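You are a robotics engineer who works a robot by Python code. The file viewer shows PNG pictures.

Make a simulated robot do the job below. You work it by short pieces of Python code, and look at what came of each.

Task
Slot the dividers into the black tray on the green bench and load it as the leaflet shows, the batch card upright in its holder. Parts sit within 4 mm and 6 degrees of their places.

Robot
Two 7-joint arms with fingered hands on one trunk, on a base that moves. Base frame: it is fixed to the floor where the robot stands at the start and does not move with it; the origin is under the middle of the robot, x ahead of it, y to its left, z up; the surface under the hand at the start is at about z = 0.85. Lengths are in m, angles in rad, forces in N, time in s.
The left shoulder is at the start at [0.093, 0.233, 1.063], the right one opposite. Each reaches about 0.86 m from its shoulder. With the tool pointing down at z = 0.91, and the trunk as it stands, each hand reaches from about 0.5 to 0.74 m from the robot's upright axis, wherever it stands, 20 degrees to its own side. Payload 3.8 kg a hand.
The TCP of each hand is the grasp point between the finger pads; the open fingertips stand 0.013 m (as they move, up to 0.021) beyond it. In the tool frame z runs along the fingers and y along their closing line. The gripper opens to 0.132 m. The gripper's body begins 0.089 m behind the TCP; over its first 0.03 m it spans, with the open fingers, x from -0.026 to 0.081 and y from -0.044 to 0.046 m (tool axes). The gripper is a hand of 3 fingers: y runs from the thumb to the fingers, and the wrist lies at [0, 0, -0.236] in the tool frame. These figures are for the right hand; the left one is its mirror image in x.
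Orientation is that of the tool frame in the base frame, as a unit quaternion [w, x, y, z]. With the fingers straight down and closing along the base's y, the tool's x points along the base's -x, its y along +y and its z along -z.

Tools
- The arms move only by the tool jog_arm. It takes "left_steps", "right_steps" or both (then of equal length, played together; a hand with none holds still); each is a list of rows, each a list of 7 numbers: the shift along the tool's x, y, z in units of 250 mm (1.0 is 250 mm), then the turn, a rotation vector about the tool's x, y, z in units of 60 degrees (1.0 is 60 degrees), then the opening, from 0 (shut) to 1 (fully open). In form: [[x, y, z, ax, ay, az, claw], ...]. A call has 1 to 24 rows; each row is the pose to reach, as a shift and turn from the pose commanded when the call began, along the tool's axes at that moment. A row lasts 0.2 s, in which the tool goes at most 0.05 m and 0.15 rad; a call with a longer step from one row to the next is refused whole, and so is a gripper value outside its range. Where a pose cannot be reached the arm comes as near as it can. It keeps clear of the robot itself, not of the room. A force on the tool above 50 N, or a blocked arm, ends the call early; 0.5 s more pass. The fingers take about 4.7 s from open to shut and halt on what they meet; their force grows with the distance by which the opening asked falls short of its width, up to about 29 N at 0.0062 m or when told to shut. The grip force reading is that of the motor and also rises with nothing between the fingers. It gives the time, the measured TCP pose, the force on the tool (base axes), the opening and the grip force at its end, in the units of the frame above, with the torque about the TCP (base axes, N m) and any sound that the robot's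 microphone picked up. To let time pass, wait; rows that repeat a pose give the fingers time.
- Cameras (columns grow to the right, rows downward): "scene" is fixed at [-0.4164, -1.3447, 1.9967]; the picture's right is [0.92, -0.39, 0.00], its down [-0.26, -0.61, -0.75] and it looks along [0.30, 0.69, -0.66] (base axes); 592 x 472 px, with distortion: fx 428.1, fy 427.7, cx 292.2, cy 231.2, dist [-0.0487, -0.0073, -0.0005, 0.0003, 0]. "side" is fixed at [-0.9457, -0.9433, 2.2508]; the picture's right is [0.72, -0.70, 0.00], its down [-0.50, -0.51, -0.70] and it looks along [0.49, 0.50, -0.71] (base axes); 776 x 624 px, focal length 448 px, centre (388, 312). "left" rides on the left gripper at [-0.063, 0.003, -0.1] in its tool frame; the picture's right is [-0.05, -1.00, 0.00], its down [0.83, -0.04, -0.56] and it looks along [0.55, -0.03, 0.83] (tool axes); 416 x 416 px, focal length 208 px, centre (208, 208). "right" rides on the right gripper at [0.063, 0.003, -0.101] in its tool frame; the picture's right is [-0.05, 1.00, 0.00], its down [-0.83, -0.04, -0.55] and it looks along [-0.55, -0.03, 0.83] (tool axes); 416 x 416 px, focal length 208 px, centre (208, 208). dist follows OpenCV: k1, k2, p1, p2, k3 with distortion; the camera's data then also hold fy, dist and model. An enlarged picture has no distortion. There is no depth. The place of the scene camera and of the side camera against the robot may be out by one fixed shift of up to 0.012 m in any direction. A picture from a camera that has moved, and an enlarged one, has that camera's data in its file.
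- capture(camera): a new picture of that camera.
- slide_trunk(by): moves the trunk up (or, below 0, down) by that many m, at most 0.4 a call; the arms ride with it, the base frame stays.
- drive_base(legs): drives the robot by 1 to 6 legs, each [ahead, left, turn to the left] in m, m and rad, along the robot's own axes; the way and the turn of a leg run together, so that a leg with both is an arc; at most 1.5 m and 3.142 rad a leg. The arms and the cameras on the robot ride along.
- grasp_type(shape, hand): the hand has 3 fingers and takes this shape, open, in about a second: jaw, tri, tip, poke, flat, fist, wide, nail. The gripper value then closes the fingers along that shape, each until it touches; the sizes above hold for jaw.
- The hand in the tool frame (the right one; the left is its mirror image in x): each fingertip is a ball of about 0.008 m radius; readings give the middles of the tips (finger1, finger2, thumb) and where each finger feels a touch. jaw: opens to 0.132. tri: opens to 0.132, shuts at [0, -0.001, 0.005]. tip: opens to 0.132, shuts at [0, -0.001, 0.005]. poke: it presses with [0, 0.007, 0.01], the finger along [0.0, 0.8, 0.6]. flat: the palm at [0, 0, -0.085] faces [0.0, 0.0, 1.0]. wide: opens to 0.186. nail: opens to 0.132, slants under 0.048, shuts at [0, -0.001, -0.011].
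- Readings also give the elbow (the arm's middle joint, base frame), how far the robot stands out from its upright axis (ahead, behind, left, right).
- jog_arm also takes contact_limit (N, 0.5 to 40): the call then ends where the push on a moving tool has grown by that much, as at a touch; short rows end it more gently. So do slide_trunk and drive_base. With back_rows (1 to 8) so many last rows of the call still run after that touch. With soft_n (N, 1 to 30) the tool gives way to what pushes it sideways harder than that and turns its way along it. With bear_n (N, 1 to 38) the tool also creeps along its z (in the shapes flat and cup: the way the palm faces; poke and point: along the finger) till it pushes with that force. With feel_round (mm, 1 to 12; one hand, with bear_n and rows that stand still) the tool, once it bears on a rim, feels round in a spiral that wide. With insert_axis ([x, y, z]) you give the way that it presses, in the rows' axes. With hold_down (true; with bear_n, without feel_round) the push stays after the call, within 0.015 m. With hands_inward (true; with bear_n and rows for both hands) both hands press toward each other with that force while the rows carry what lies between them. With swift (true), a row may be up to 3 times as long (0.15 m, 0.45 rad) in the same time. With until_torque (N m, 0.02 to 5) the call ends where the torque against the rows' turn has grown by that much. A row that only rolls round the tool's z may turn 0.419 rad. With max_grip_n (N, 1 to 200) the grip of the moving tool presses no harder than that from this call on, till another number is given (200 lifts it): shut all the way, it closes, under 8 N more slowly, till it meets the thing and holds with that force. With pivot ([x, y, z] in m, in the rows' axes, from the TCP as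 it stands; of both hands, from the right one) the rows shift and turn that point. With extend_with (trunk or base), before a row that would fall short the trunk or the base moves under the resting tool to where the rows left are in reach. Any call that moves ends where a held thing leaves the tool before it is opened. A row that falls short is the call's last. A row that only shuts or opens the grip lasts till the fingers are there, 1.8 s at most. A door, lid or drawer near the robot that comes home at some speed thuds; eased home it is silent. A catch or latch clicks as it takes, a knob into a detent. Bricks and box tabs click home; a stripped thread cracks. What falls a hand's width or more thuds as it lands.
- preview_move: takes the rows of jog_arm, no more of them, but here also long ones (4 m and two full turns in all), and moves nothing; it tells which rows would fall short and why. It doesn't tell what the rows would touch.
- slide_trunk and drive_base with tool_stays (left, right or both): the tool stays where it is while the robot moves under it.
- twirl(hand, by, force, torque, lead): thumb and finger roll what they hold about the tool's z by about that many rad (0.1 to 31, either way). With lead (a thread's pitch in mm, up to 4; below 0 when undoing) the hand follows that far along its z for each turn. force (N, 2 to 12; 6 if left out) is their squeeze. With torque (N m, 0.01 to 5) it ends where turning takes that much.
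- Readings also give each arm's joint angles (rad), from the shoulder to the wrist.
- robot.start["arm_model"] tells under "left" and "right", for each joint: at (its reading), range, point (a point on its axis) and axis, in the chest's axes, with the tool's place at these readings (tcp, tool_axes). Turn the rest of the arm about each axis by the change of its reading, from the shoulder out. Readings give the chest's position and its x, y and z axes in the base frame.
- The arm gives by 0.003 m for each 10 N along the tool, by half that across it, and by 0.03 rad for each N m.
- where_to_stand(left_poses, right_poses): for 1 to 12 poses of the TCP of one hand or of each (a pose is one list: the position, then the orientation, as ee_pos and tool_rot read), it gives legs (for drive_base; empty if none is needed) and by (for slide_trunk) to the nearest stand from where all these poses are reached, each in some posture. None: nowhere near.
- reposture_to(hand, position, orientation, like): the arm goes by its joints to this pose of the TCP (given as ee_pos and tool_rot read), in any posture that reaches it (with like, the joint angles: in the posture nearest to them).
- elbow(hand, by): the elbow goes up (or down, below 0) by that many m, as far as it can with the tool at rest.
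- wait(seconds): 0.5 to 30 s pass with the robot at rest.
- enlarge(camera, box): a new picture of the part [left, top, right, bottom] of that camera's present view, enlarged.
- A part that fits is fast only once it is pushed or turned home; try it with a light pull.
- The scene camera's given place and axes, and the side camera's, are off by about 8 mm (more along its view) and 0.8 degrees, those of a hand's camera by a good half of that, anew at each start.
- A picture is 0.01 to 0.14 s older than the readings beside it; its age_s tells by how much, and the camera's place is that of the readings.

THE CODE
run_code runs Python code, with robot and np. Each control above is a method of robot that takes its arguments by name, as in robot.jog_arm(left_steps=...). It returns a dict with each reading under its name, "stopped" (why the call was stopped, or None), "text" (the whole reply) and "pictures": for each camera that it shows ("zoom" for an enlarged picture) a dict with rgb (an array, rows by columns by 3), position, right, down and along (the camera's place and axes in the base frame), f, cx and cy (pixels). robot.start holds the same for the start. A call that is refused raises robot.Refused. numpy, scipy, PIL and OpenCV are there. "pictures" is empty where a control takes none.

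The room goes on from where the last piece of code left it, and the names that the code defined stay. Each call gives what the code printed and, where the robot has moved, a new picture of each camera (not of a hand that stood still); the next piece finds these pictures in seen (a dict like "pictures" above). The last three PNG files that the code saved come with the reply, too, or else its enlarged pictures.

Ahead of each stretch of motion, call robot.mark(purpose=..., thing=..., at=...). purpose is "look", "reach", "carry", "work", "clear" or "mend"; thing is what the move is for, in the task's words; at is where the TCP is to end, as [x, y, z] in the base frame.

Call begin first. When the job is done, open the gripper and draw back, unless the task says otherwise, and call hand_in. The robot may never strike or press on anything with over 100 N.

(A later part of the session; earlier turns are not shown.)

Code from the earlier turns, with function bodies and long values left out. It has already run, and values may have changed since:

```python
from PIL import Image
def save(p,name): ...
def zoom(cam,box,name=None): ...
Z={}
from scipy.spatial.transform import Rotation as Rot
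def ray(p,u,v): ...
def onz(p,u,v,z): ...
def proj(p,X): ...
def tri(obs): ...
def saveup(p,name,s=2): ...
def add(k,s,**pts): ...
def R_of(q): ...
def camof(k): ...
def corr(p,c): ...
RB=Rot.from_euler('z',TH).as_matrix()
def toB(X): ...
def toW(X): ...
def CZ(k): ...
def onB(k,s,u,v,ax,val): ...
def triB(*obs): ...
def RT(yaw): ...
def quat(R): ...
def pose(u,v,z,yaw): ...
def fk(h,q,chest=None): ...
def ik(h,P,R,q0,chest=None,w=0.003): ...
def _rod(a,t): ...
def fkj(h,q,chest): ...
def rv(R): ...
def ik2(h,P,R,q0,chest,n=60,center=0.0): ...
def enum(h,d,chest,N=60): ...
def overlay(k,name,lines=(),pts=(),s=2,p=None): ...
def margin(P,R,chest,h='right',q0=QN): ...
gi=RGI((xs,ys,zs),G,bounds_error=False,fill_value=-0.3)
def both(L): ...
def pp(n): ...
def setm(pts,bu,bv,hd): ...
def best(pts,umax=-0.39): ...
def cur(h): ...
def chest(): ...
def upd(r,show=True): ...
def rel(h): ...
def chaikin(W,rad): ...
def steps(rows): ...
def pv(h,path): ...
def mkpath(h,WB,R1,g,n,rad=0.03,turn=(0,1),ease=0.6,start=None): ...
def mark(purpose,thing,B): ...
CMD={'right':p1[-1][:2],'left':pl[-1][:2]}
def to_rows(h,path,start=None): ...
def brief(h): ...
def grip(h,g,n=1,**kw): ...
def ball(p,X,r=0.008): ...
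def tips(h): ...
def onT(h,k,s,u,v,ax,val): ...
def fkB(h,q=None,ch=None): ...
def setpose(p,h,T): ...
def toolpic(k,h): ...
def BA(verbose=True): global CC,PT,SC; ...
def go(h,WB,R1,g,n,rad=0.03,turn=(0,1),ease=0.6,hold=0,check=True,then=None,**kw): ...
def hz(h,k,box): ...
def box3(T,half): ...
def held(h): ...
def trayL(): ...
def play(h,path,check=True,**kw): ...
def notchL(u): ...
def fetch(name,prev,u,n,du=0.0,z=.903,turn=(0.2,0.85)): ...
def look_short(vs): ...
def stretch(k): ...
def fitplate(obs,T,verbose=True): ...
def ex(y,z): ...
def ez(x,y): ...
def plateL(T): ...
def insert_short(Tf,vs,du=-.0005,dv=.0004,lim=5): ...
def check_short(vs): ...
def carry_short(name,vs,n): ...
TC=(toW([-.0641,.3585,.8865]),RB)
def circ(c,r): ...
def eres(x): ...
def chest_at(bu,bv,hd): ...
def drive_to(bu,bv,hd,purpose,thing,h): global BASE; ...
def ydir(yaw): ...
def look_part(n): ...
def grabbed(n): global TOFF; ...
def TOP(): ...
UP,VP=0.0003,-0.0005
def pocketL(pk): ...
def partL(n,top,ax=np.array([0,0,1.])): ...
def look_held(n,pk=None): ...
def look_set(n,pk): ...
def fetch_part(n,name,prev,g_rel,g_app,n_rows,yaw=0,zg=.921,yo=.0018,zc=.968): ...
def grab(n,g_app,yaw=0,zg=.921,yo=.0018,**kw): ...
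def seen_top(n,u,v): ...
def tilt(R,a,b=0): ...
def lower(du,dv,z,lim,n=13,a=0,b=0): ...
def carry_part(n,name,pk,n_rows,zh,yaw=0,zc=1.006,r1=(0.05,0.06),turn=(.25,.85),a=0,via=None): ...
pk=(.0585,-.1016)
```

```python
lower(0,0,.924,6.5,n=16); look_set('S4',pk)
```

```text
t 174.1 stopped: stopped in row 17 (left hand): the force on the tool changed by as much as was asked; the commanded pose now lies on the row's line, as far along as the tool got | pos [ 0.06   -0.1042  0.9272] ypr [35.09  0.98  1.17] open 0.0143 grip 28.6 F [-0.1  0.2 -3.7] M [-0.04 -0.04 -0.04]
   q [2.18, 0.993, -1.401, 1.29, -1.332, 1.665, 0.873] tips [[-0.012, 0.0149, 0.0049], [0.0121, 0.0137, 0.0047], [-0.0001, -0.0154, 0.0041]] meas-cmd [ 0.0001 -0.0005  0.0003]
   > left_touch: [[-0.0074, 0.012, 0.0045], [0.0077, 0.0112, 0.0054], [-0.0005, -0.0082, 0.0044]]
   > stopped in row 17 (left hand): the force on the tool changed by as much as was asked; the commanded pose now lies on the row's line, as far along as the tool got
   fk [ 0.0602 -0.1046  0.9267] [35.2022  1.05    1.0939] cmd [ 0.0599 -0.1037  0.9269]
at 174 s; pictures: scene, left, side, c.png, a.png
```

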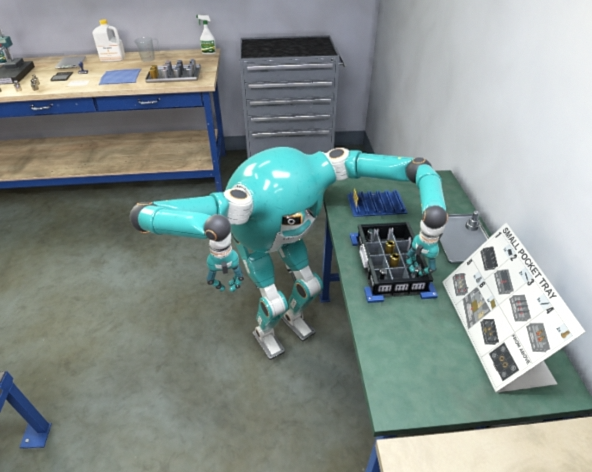

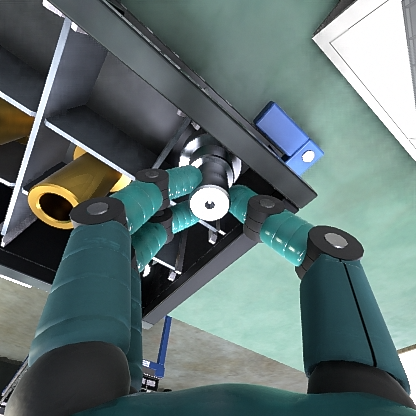

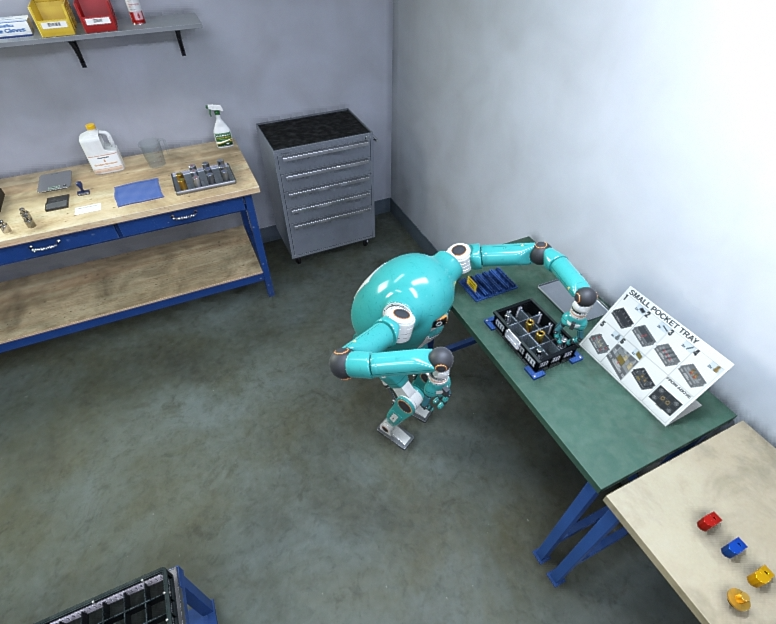

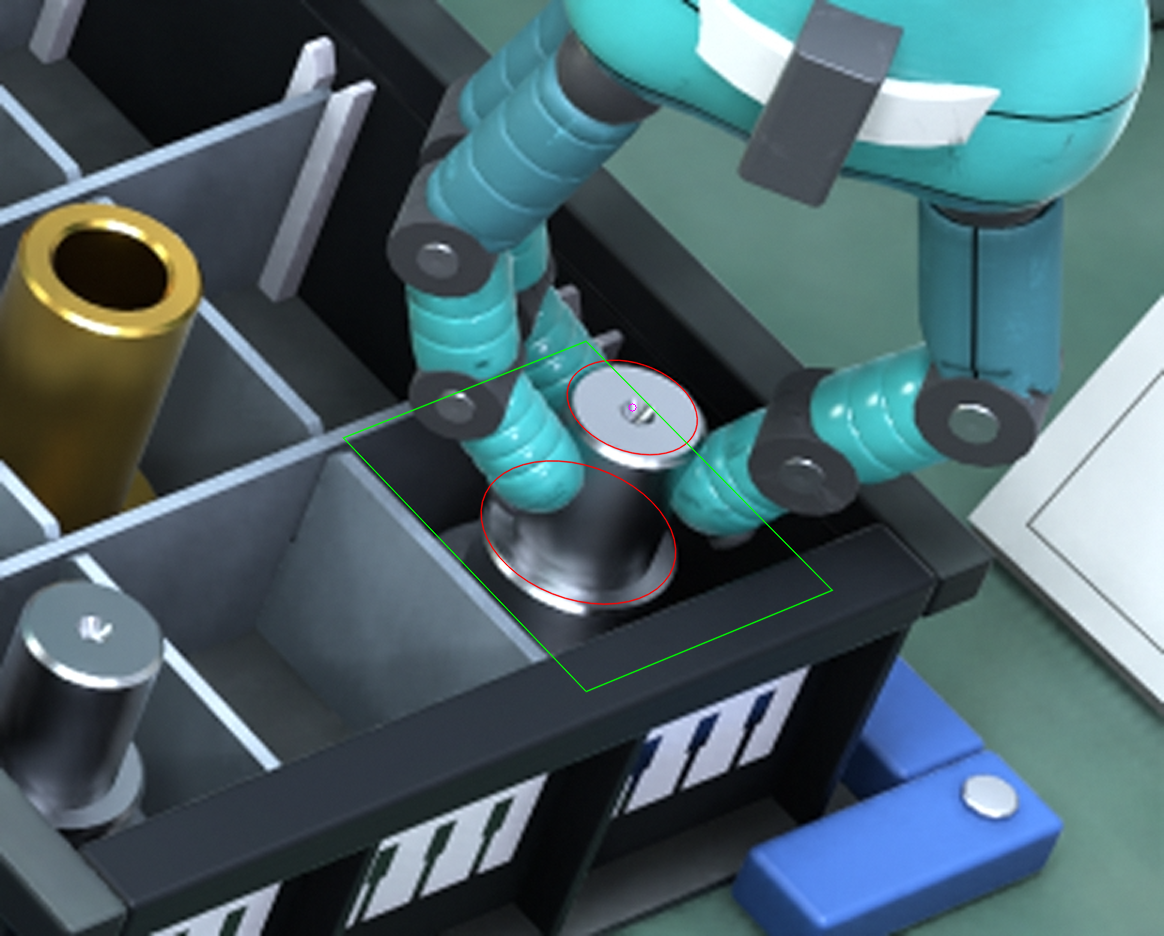

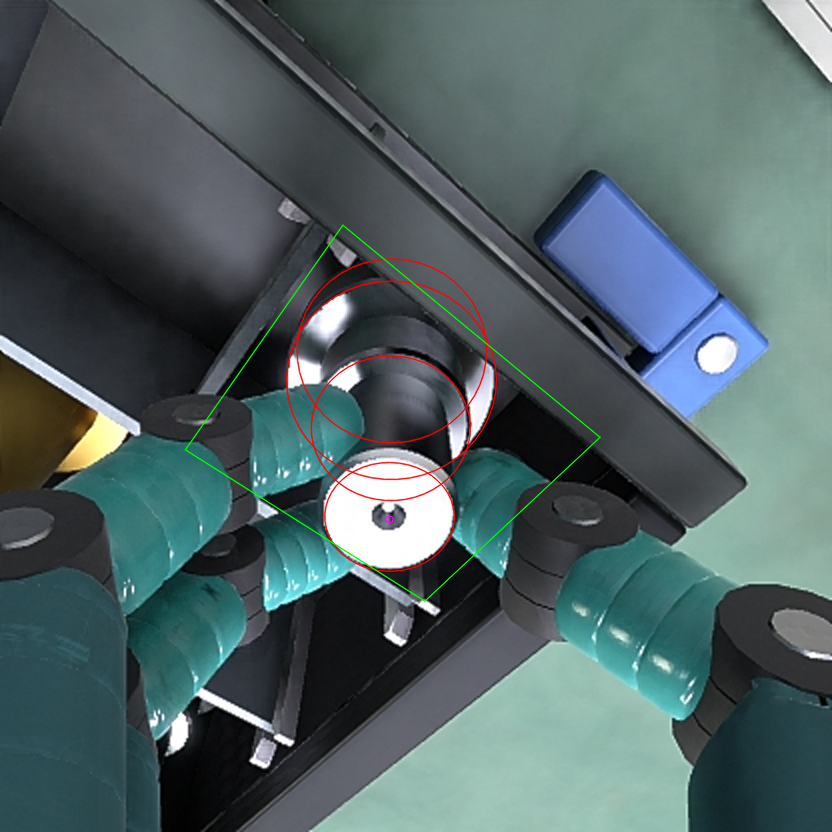

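```python
fetch_part('S2','fourth shaft','third shaft',.178,.24,18,yaw=55,zg=.9285,yo=.002,zc=.97)
```

```text
t 175.4 stopped: None | pos [ 0.0601 -0.1043  0.9272] ypr [35.09  1.09  1.12] open 0.023 grip 0.0 F [-0.5 -0.3 -0.5] M [-0.01 -0.01 -0.01]
   q [2.18, 0.991, -1.401, 1.288, -1.332, 1.665, 0.871] tips [[-0.0116, 0.0198, 0.0049], [0.0118, 0.0181, 0.0046], [0.0001, -0.0196, 0.0027]] meas-cmd [ 0.0001 -0.0006  0.0003]
   > left_mean force: [-0.45, 0.31, -0.89]
   > right_mean force: [0.06, 0.17, -0.13]
t 179.4 stopped: None | pos [0.385  0.1757 0.9509] ypr [54.89  0.3   0.21] open 0.0318 grip 0.1 F [0.1 0.  0. ] M [-0.03  0.01  0.03]
   q [2.023, 1.613, -1.388, 0.942, -1.403, 1.749, 0.234] tips [[-0.0116, 0.0237, 0.0049], [0.0125, 0.0222, 0.0054], [-0.0004, -0.0249, 0.0036]] meas-cmd [ 0.0004  0.0016 -0.0019]
   fk [0.3849 0.176  0.9511] [54.8971  0.332   0.1465] cmd [0.3846 0.1741 0.9528]
at 179 s; pictures: scene, left, side, a.png
```

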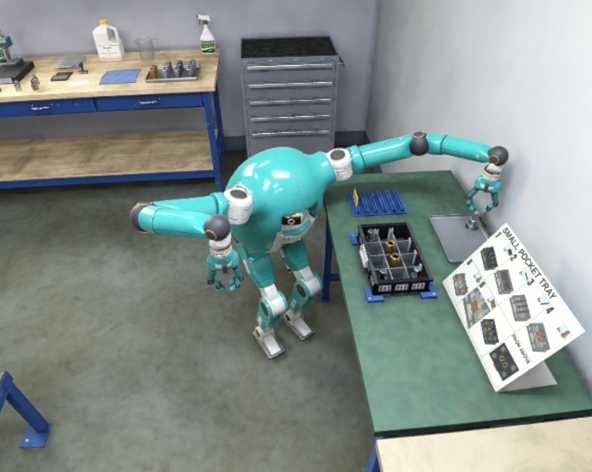

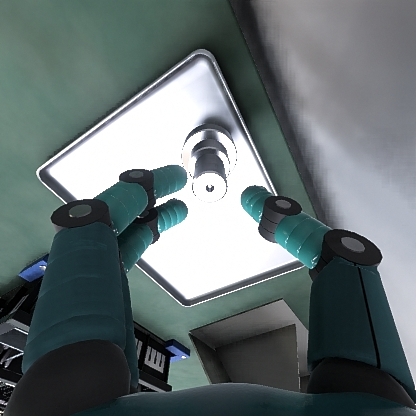

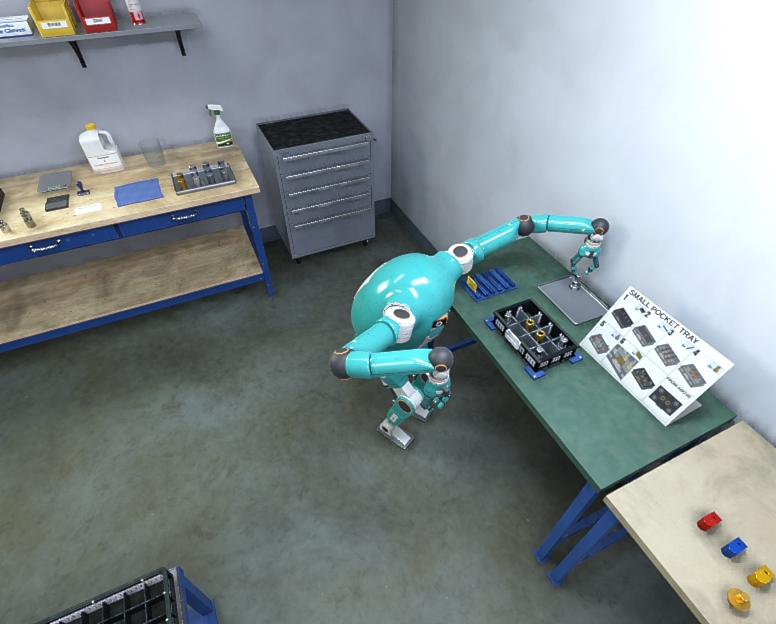

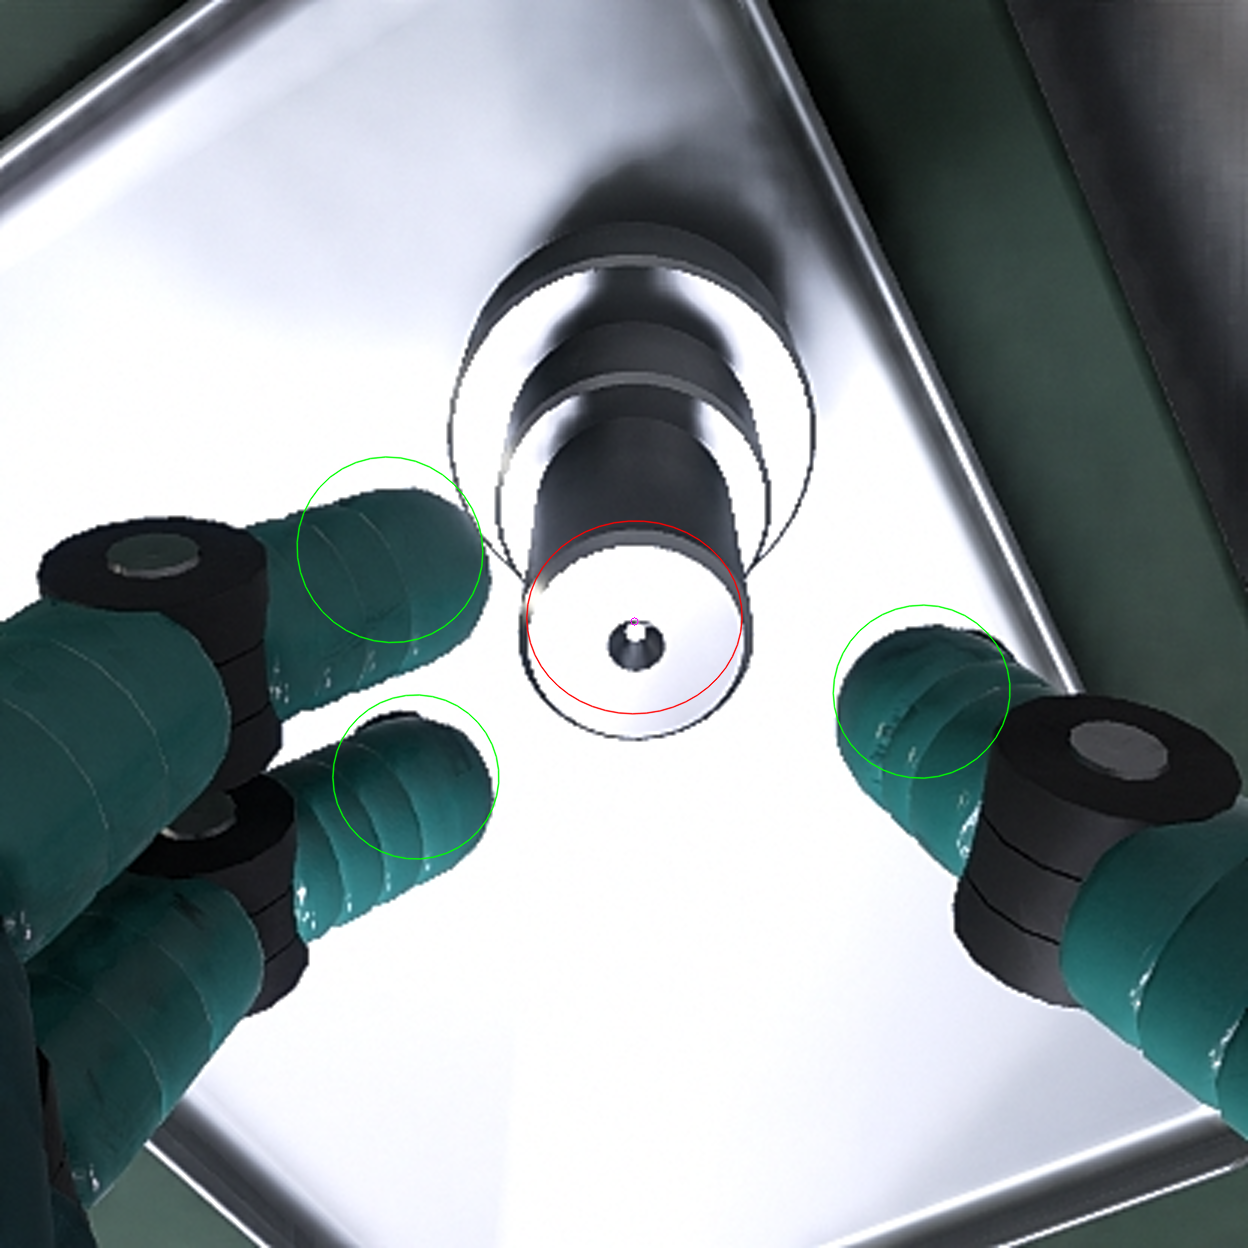

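```python
seen_top('S2',636,645)
assert grab('S2',.24,yaw=55,zg=.929,yo=.002)
pk=(.0585,.1016)
carry_part('S2','fourth shaft',pk,19,1.005,yaw=0,zc=1.017,r1=(.025,.04),a=1.3,via=[[.30,.156,1.017]],turn=(.33,.9)); look_held('S2',pk)
```

```text
seen [0.382  0.1734 0.9328] was [0.383  0.1752 0.9318]
t 182.0 stopped: None | pos [0.3829 0.1727 0.9285] ypr [54.89  0.21  0.27] open 0.0173 grip 20.8 F [-0.2 -0.9 -0.4] M [ 0.   -0.01 -0.01]
   q [1.967, 1.623, -1.391, 0.988, -1.379, 1.689, 0.258] tips [[-0.0122, 0.0167, 0.0041], [0.0118, 0.014, 0.0038], [0.0, -0.0148, 0.0021]] meas-cmd [-0.0007  0.0005 -0.0005]
   > left_touch: [[-0.008, 0.0133, 0.0034], [0.0064, 0.0108, 0.0045], [0.0001, -0.0093, 0.0027]]
   fk [0.3836 0.1731 0.928 ] [54.9316  0.1963  0.1964] cmd [0.3836 0.1722 0.929 ]
t 186.2 stopped: None | pos [0.058  0.0989 1.0046] ypr [-0.    0.36  1.45] open 0.016 grip 27.9 F [ 0.5 -0.2 -5.6] M [-0.03 -0.02  0.02]
   q [2.239, 1.574, -1.236, 1.993, -1.119, 1.812, 0.459] tips [[-0.0113, 0.0167, 0.0049], [0.0118, 0.0132, 0.0047], [0.0, -0.0141, 0.0032]] meas-cmd [-0.0008 -0.0002 -0.0004]
   > left_touch: [[-0.0084, 0.0126, 0.0048], [0.008, 0.0111, 0.0047], [-0.0001, -0.0096, 0.003]]
   fk [0.0581 0.0989 1.0043] [-0.0661  0.2009  1.5058] cmd [0.0588 0.0991 1.005 ]
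at 186 s; pictures: scene, left, side, b.png, c.png, a.png
```

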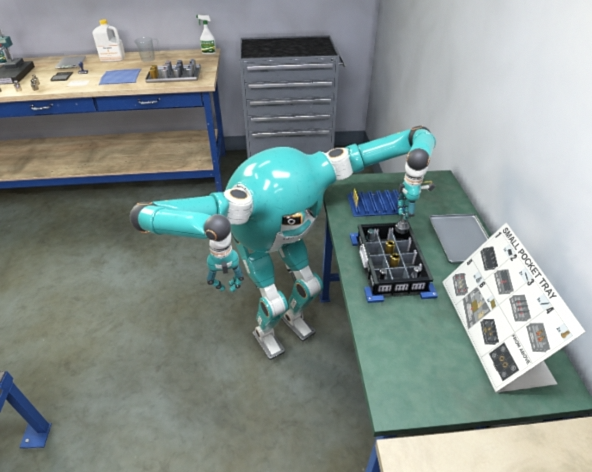

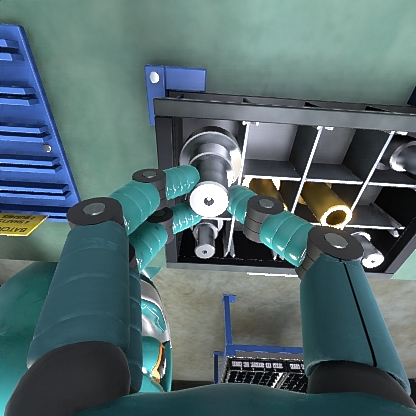

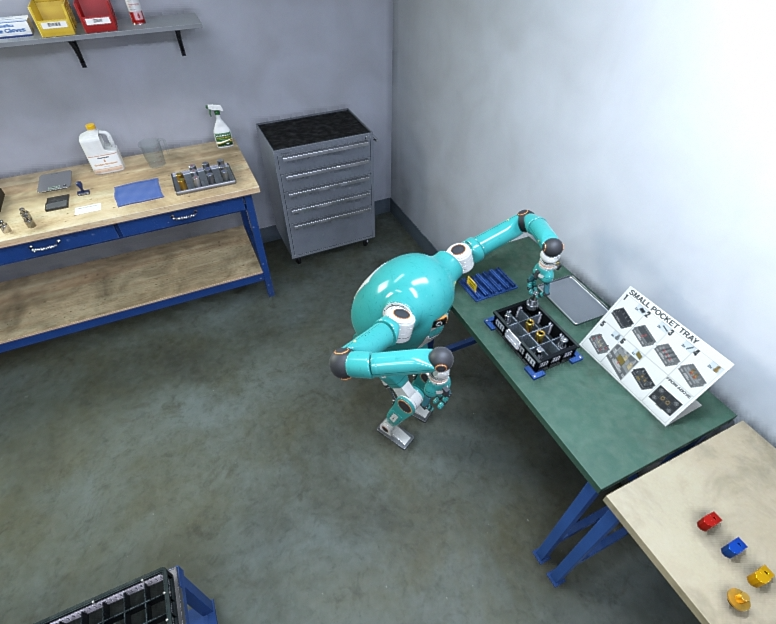

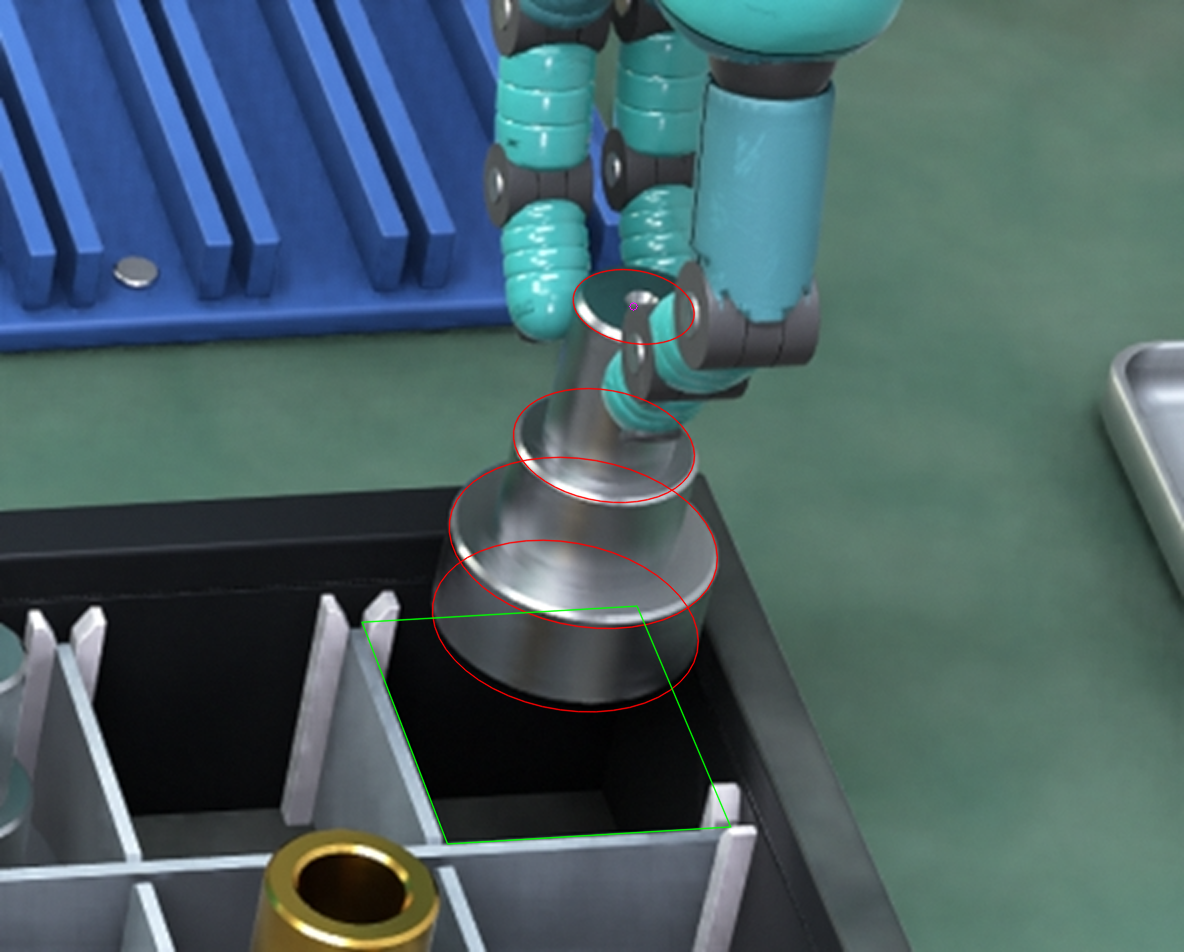

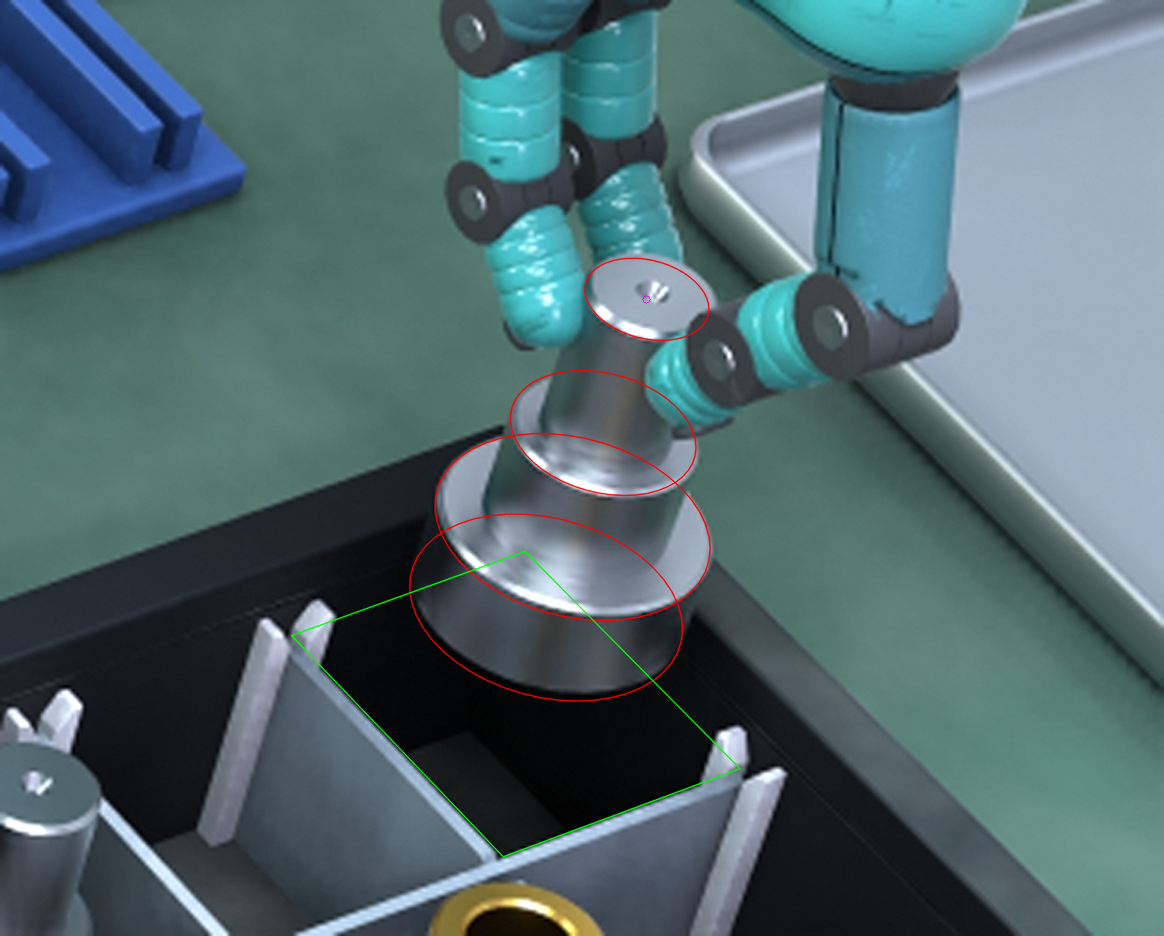

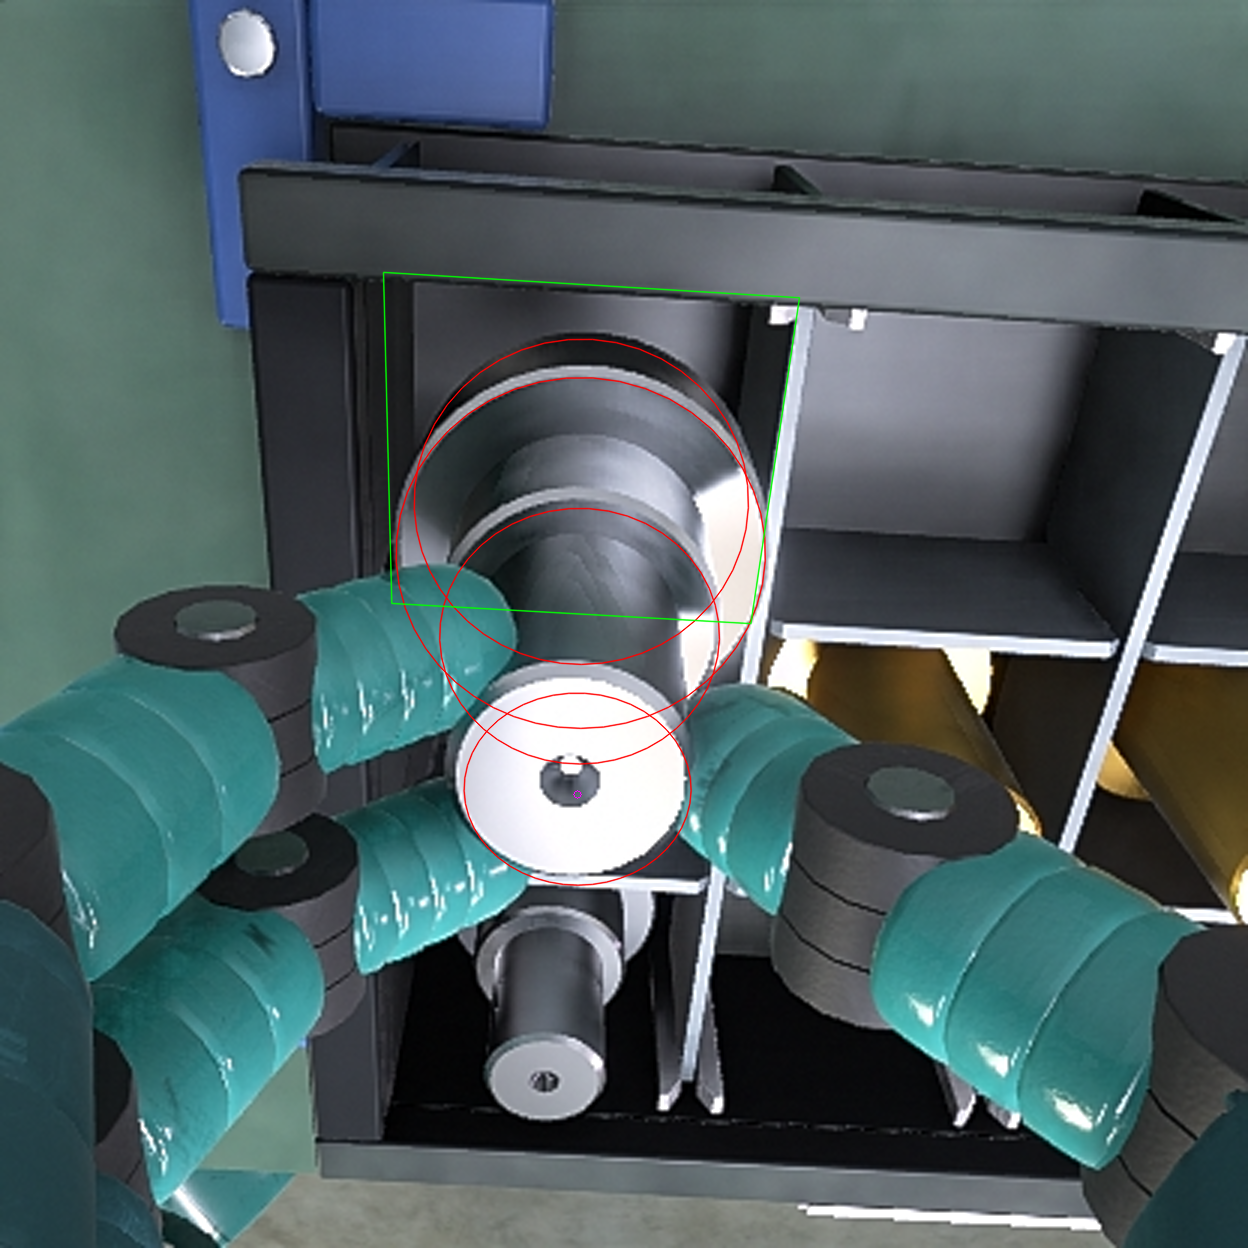

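```python
lower(-.0009,0,.9245,6.5,n=16,b=-.6); look_set('S2',pk)
```

```text
t 190.5 stopped: stopped in row 17 (left hand): the force on the tool changed by as much as was asked; the commanded pose now lies on the row's line, as far along as the tool got | pos [0.0587 0.0983 0.9287] ypr [ 0.01 -0.47  1.36] open 0.016 grip 27.1 F [-0.9 -0.7 -4.3] M [ 0.03 -0.01  0.02]
   q [2.117, 1.602, -1.319, 2.115, -1.243, 1.63, 0.475] tips [[-0.0113, 0.0167, 0.0049], [0.0118, 0.0132, 0.0047], [0.0, -0.0141, 0.0032]] meas-cmd [ 0.0008 -0.0008  0.0003]
   > left_touch: [[-0.0072, 0.0134, 0.0051], [0.0084, 0.0103, 0.0052], [-0.0002, -0.0093, 0.0027]]
   > stopped in row 17 (left hand): the force on the tool changed by as much as was asked; the commanded pose now lies on the row's line, as far along as the tool got
   fk [0.0583 0.0993 0.9282] [ 0.0474 -0.4597  1.4283] cmd [0.0579 0.0991 0.9284]
at 190 s; pictures: scene, left, side, c.png, a.png
```

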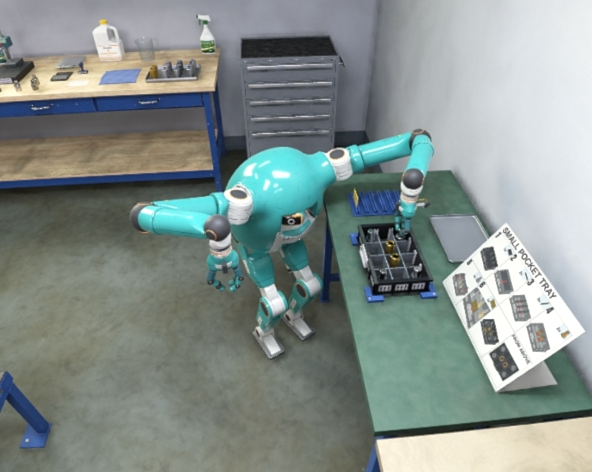

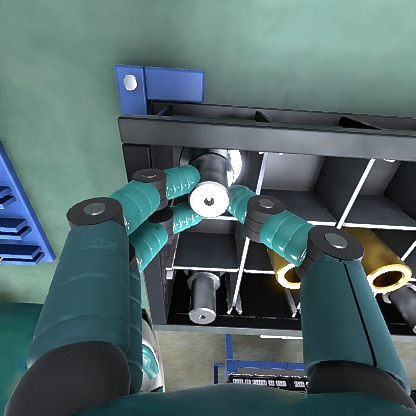

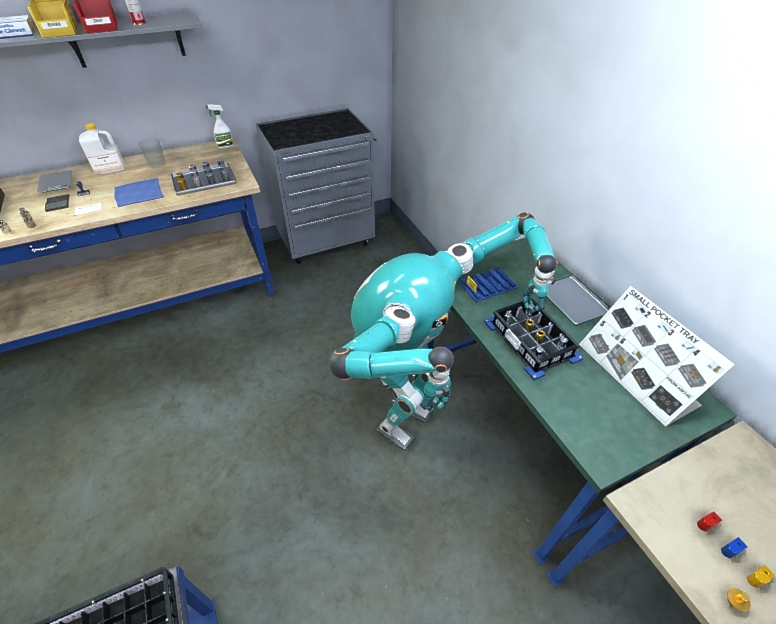

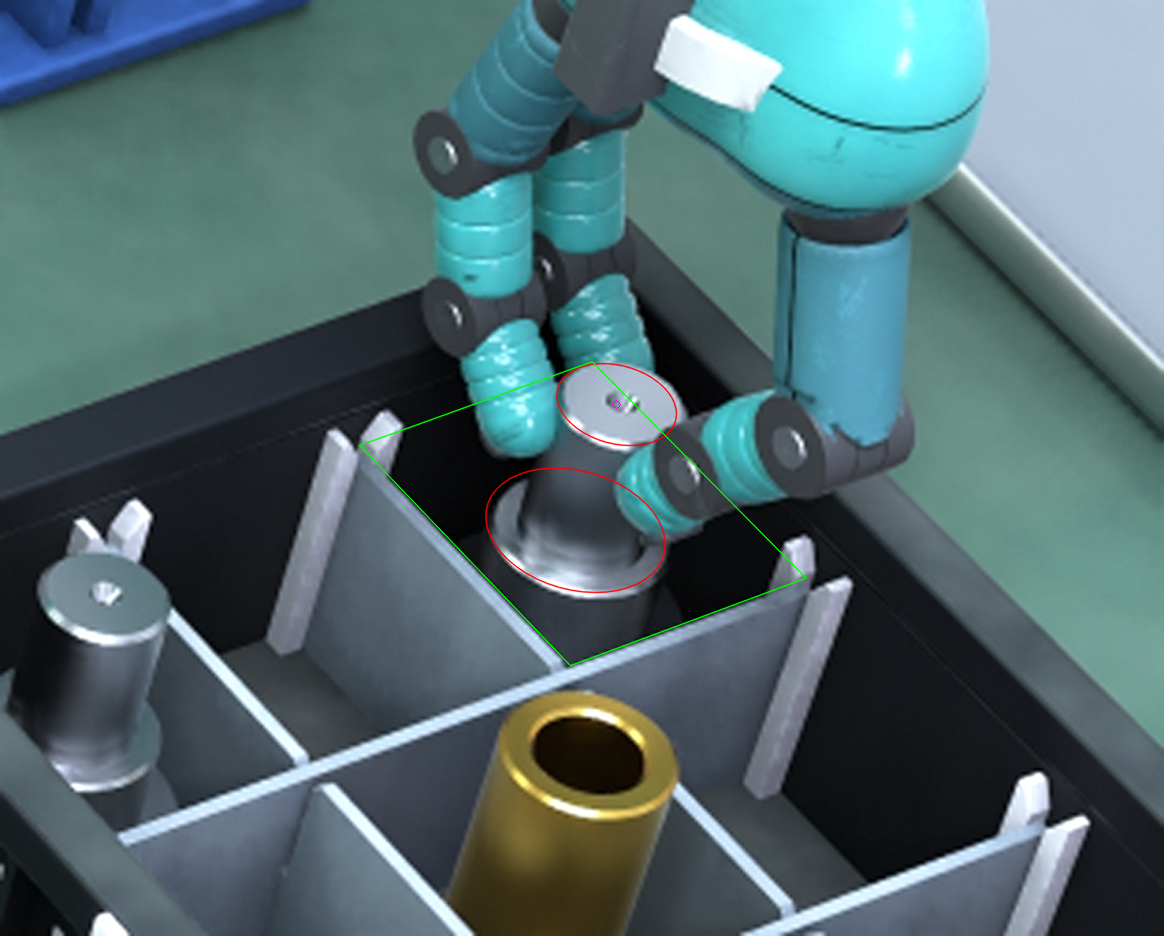

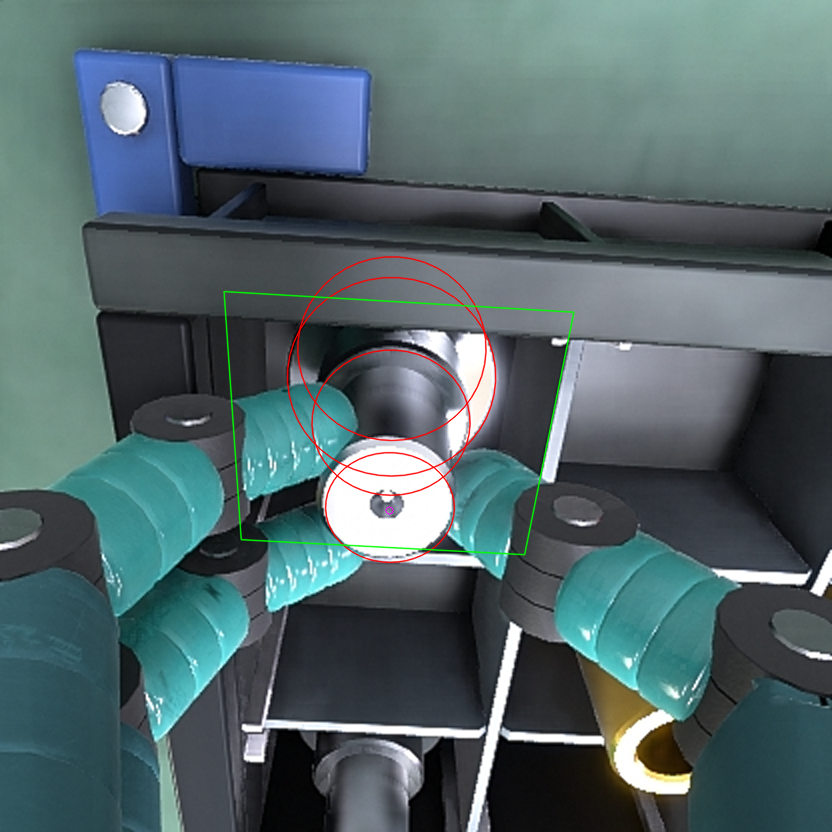

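```python
Cc=[[-.064,.358,.905],[-.064,.358,.99],[-.1045,0,.94],[-.1045,0,.99],[-.085,.18,.99]]
def setm2(pts,bu,bv,hd,sg):
    Rr=Rot.from_euler('z',hd,degrees=True).as_matrix()
    return gi(((np.array(pts)-[bu,bv,0])@Rr)*[1,sg,1]).min()
for sg,nm in[(1,'right'),(-1,'left')]:
    for hd in(-60,-45,-30,-15,0):
        o=[(round(float(setm2(Cc,bu,bv,hd,sg)),2),-np.hypot(bu+.396,bv-.333),bu,bv) for bu in np.arange(-.6,-.389,.02) for bv in np.arange(.1,.6,.02)]
        g=[x for x in o if x[0]>=.25]
        print(nm,hd,np.round(max(g,key=lambda x:x[1]),2) if g else np.round(max(o),2))
Z['si_hd']=zoom('side',[498,324,530,350]); Z['sc_hd']=zoom('scene',[347,240,387,272])
H0=np.array([-.1043,-.0007,0])
def holderL():
    return [([toW(H0+[a*.0017,b*.0365,z]) for a,b in[(1,1),(1,-1),(-1,-1),(-1,1),(1,1)]],(0,255,0)) for z in(.918,.892)]
overlay('si_hd','a.png',holderL(),[],1.5); overlay('sc_hd','b.png',holderL(),[],2); overlay('r_hold','c.png',holderL(),[],3)
print(onB('si_tray',2,540,784,0,-.109),triB(('sc_tray',2,249,551),('si_tray',2,537,784)))
```

```text
right -60 [ 0.26 -0.09 -0.4   0.42]
right -45 [ 0.27 -0.01 -0.4   0.34]
right -30 [ 0.34 -0.01 -0.4   0.34]
right -15 [ 0.25 -0.02 -0.42  0.34]
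right 0 [ 0.25 -0.11 -0.46  0.42]
left -60 [ 0.26 -0.23 -0.6   0.44]
left -45 [ 0.25 -0.19 -0.56  0.42]
left -30 [ 0.26 -0.12 -0.5   0.4 ]
left -15 [ 0.25 -0.06 -0.46  0.34]
left 0 [ 0.28 -0.07 -0.44  0.28]
[-0.109  -0.043   0.8895] (array([-0.1102, -0.043 ,  0.8899]), array([0.2, 0.2]))
at 190 s; pictures: a.png, b.png, c.png
```

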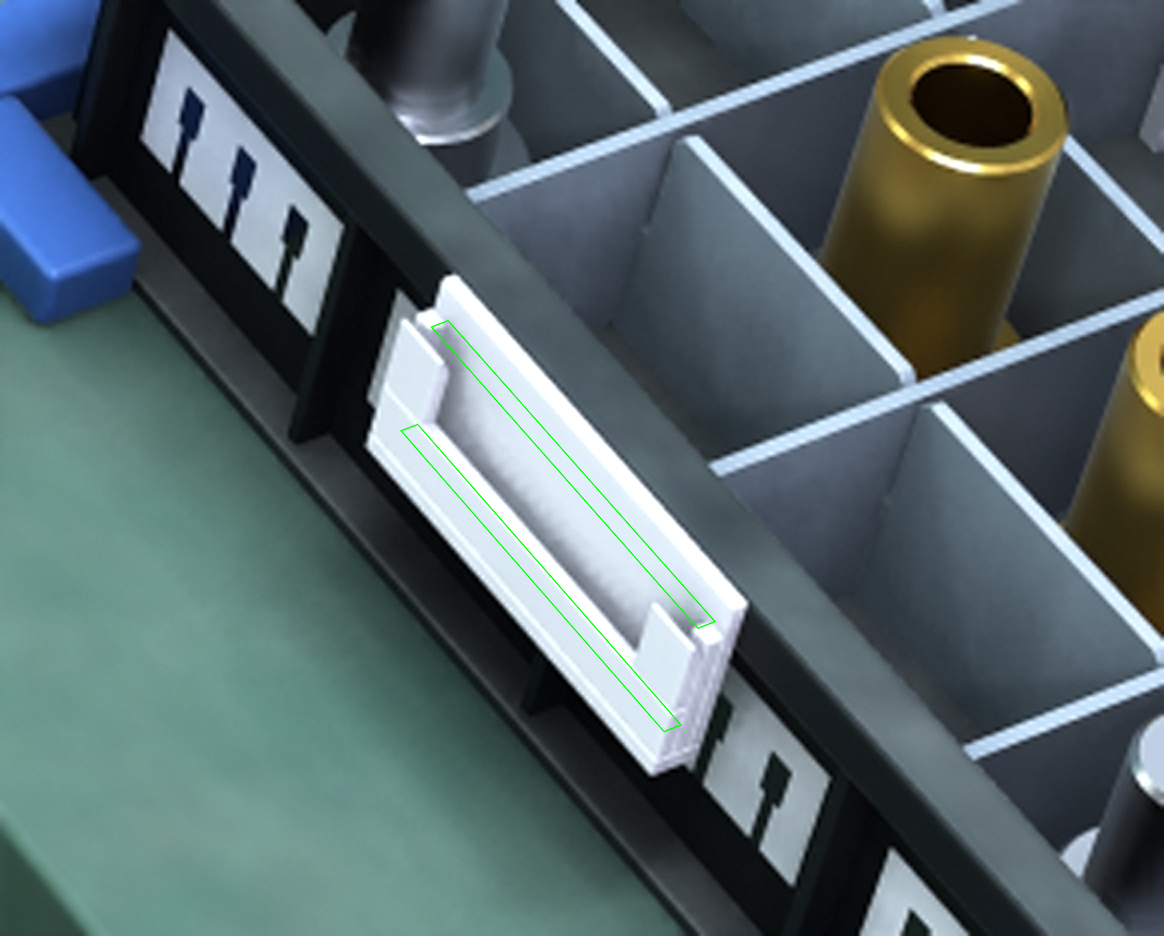

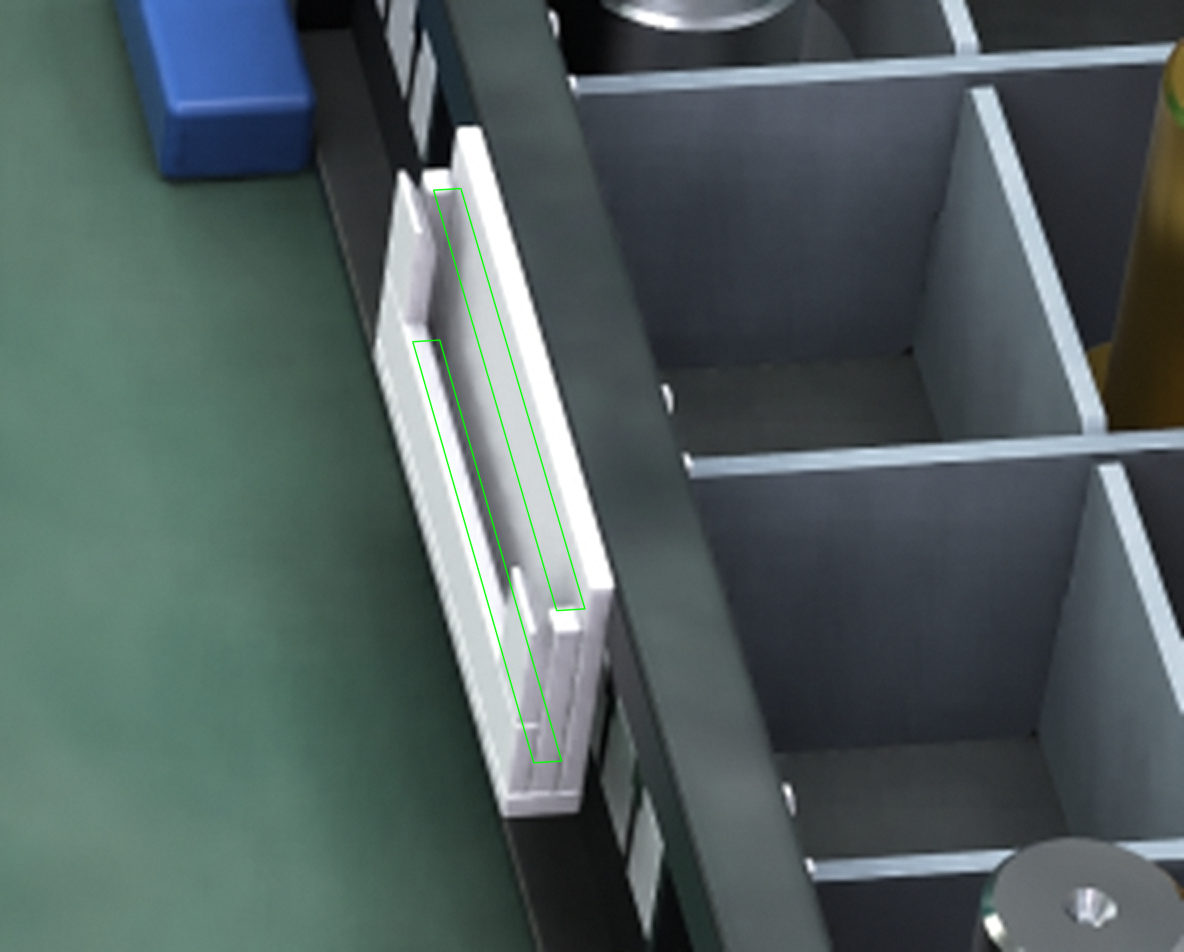

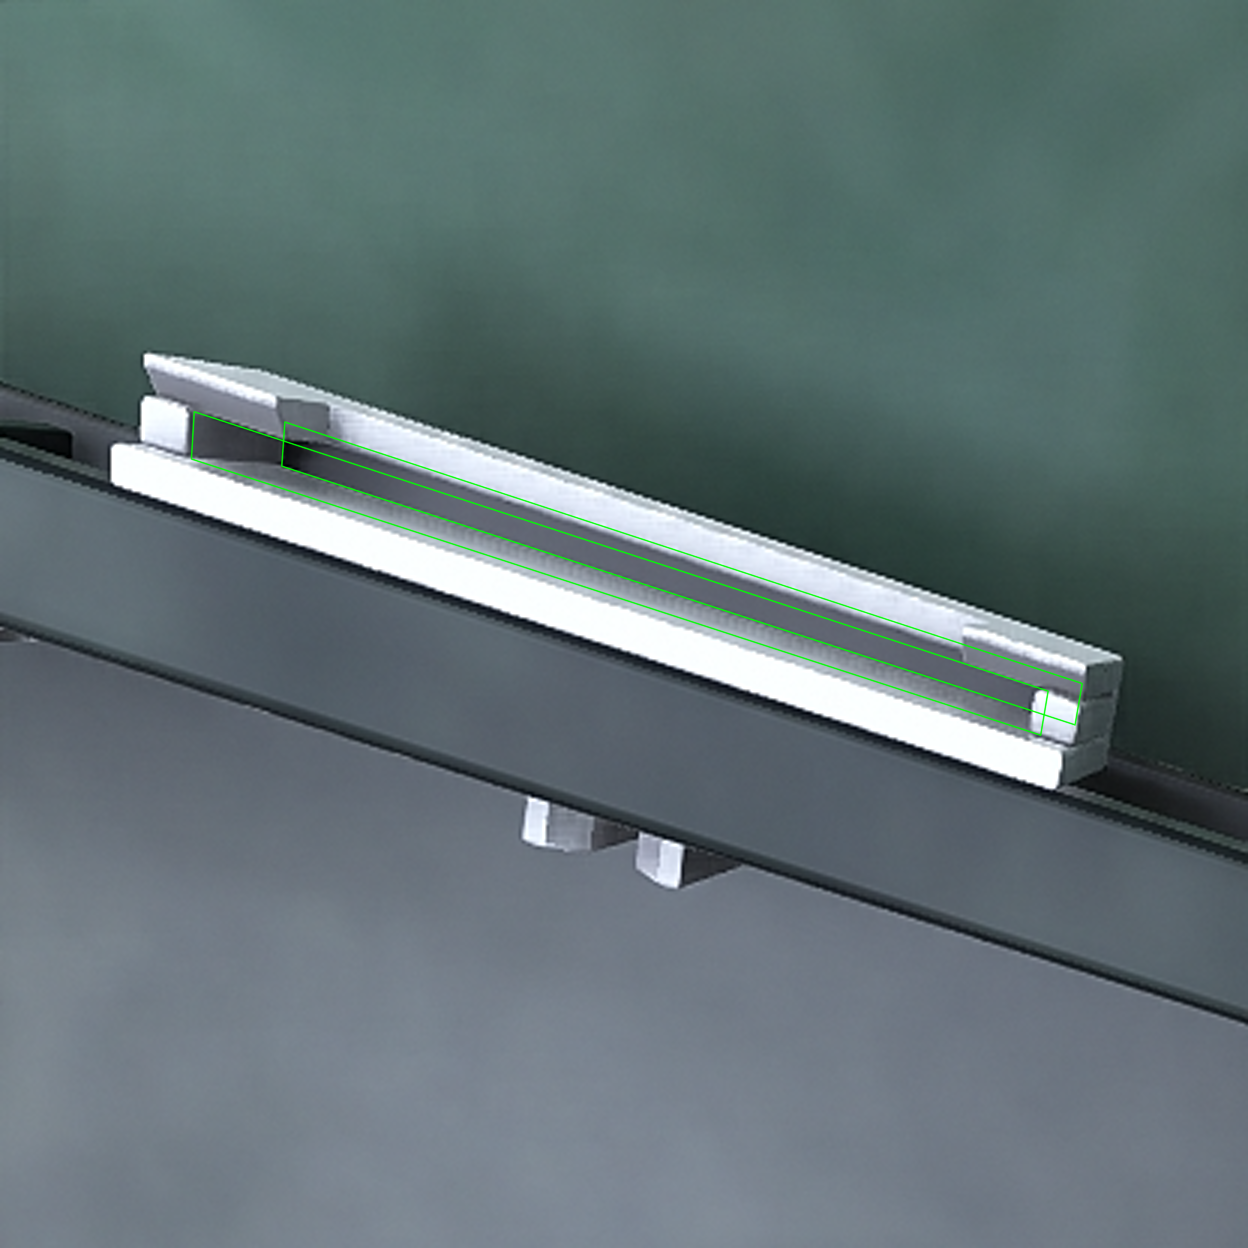

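```python
p=robot.capture(camera='side')['pictures']['side']; Image.fromarray(np.asarray(p['rgb']).astype(np.uint8)).resize((1552,1248),Image.BICUBIC).save('a.png')
p=robot.capture(camera='scene')['pictures']['scene']; Image.fromarray(np.asarray(p['rgb']).astype(np.uint8)).resize((1184,944),Image.BICUBIC).save('b.png')
p=robot.capture(camera='left')['pictures']['left']; Image.fromarray(np.asarray(p['rgb']).astype(np.uint8)).resize((832,832),Image.BICUBIC).save('c.png')
print(TC,toB(TC[0]))
```

```text
(array([ 0.3912, -0.1226,  0.8865]), array([[ 0.9455,  0.3256,  0.    ],
       [-0.3256,  0.9455, -0.    ],
       [-0.    ,  0.    ,  1.    ]])) [-0.0641  0.3585  0.8865]
at 190 s; pictures: a.png, b.png, c.png
```

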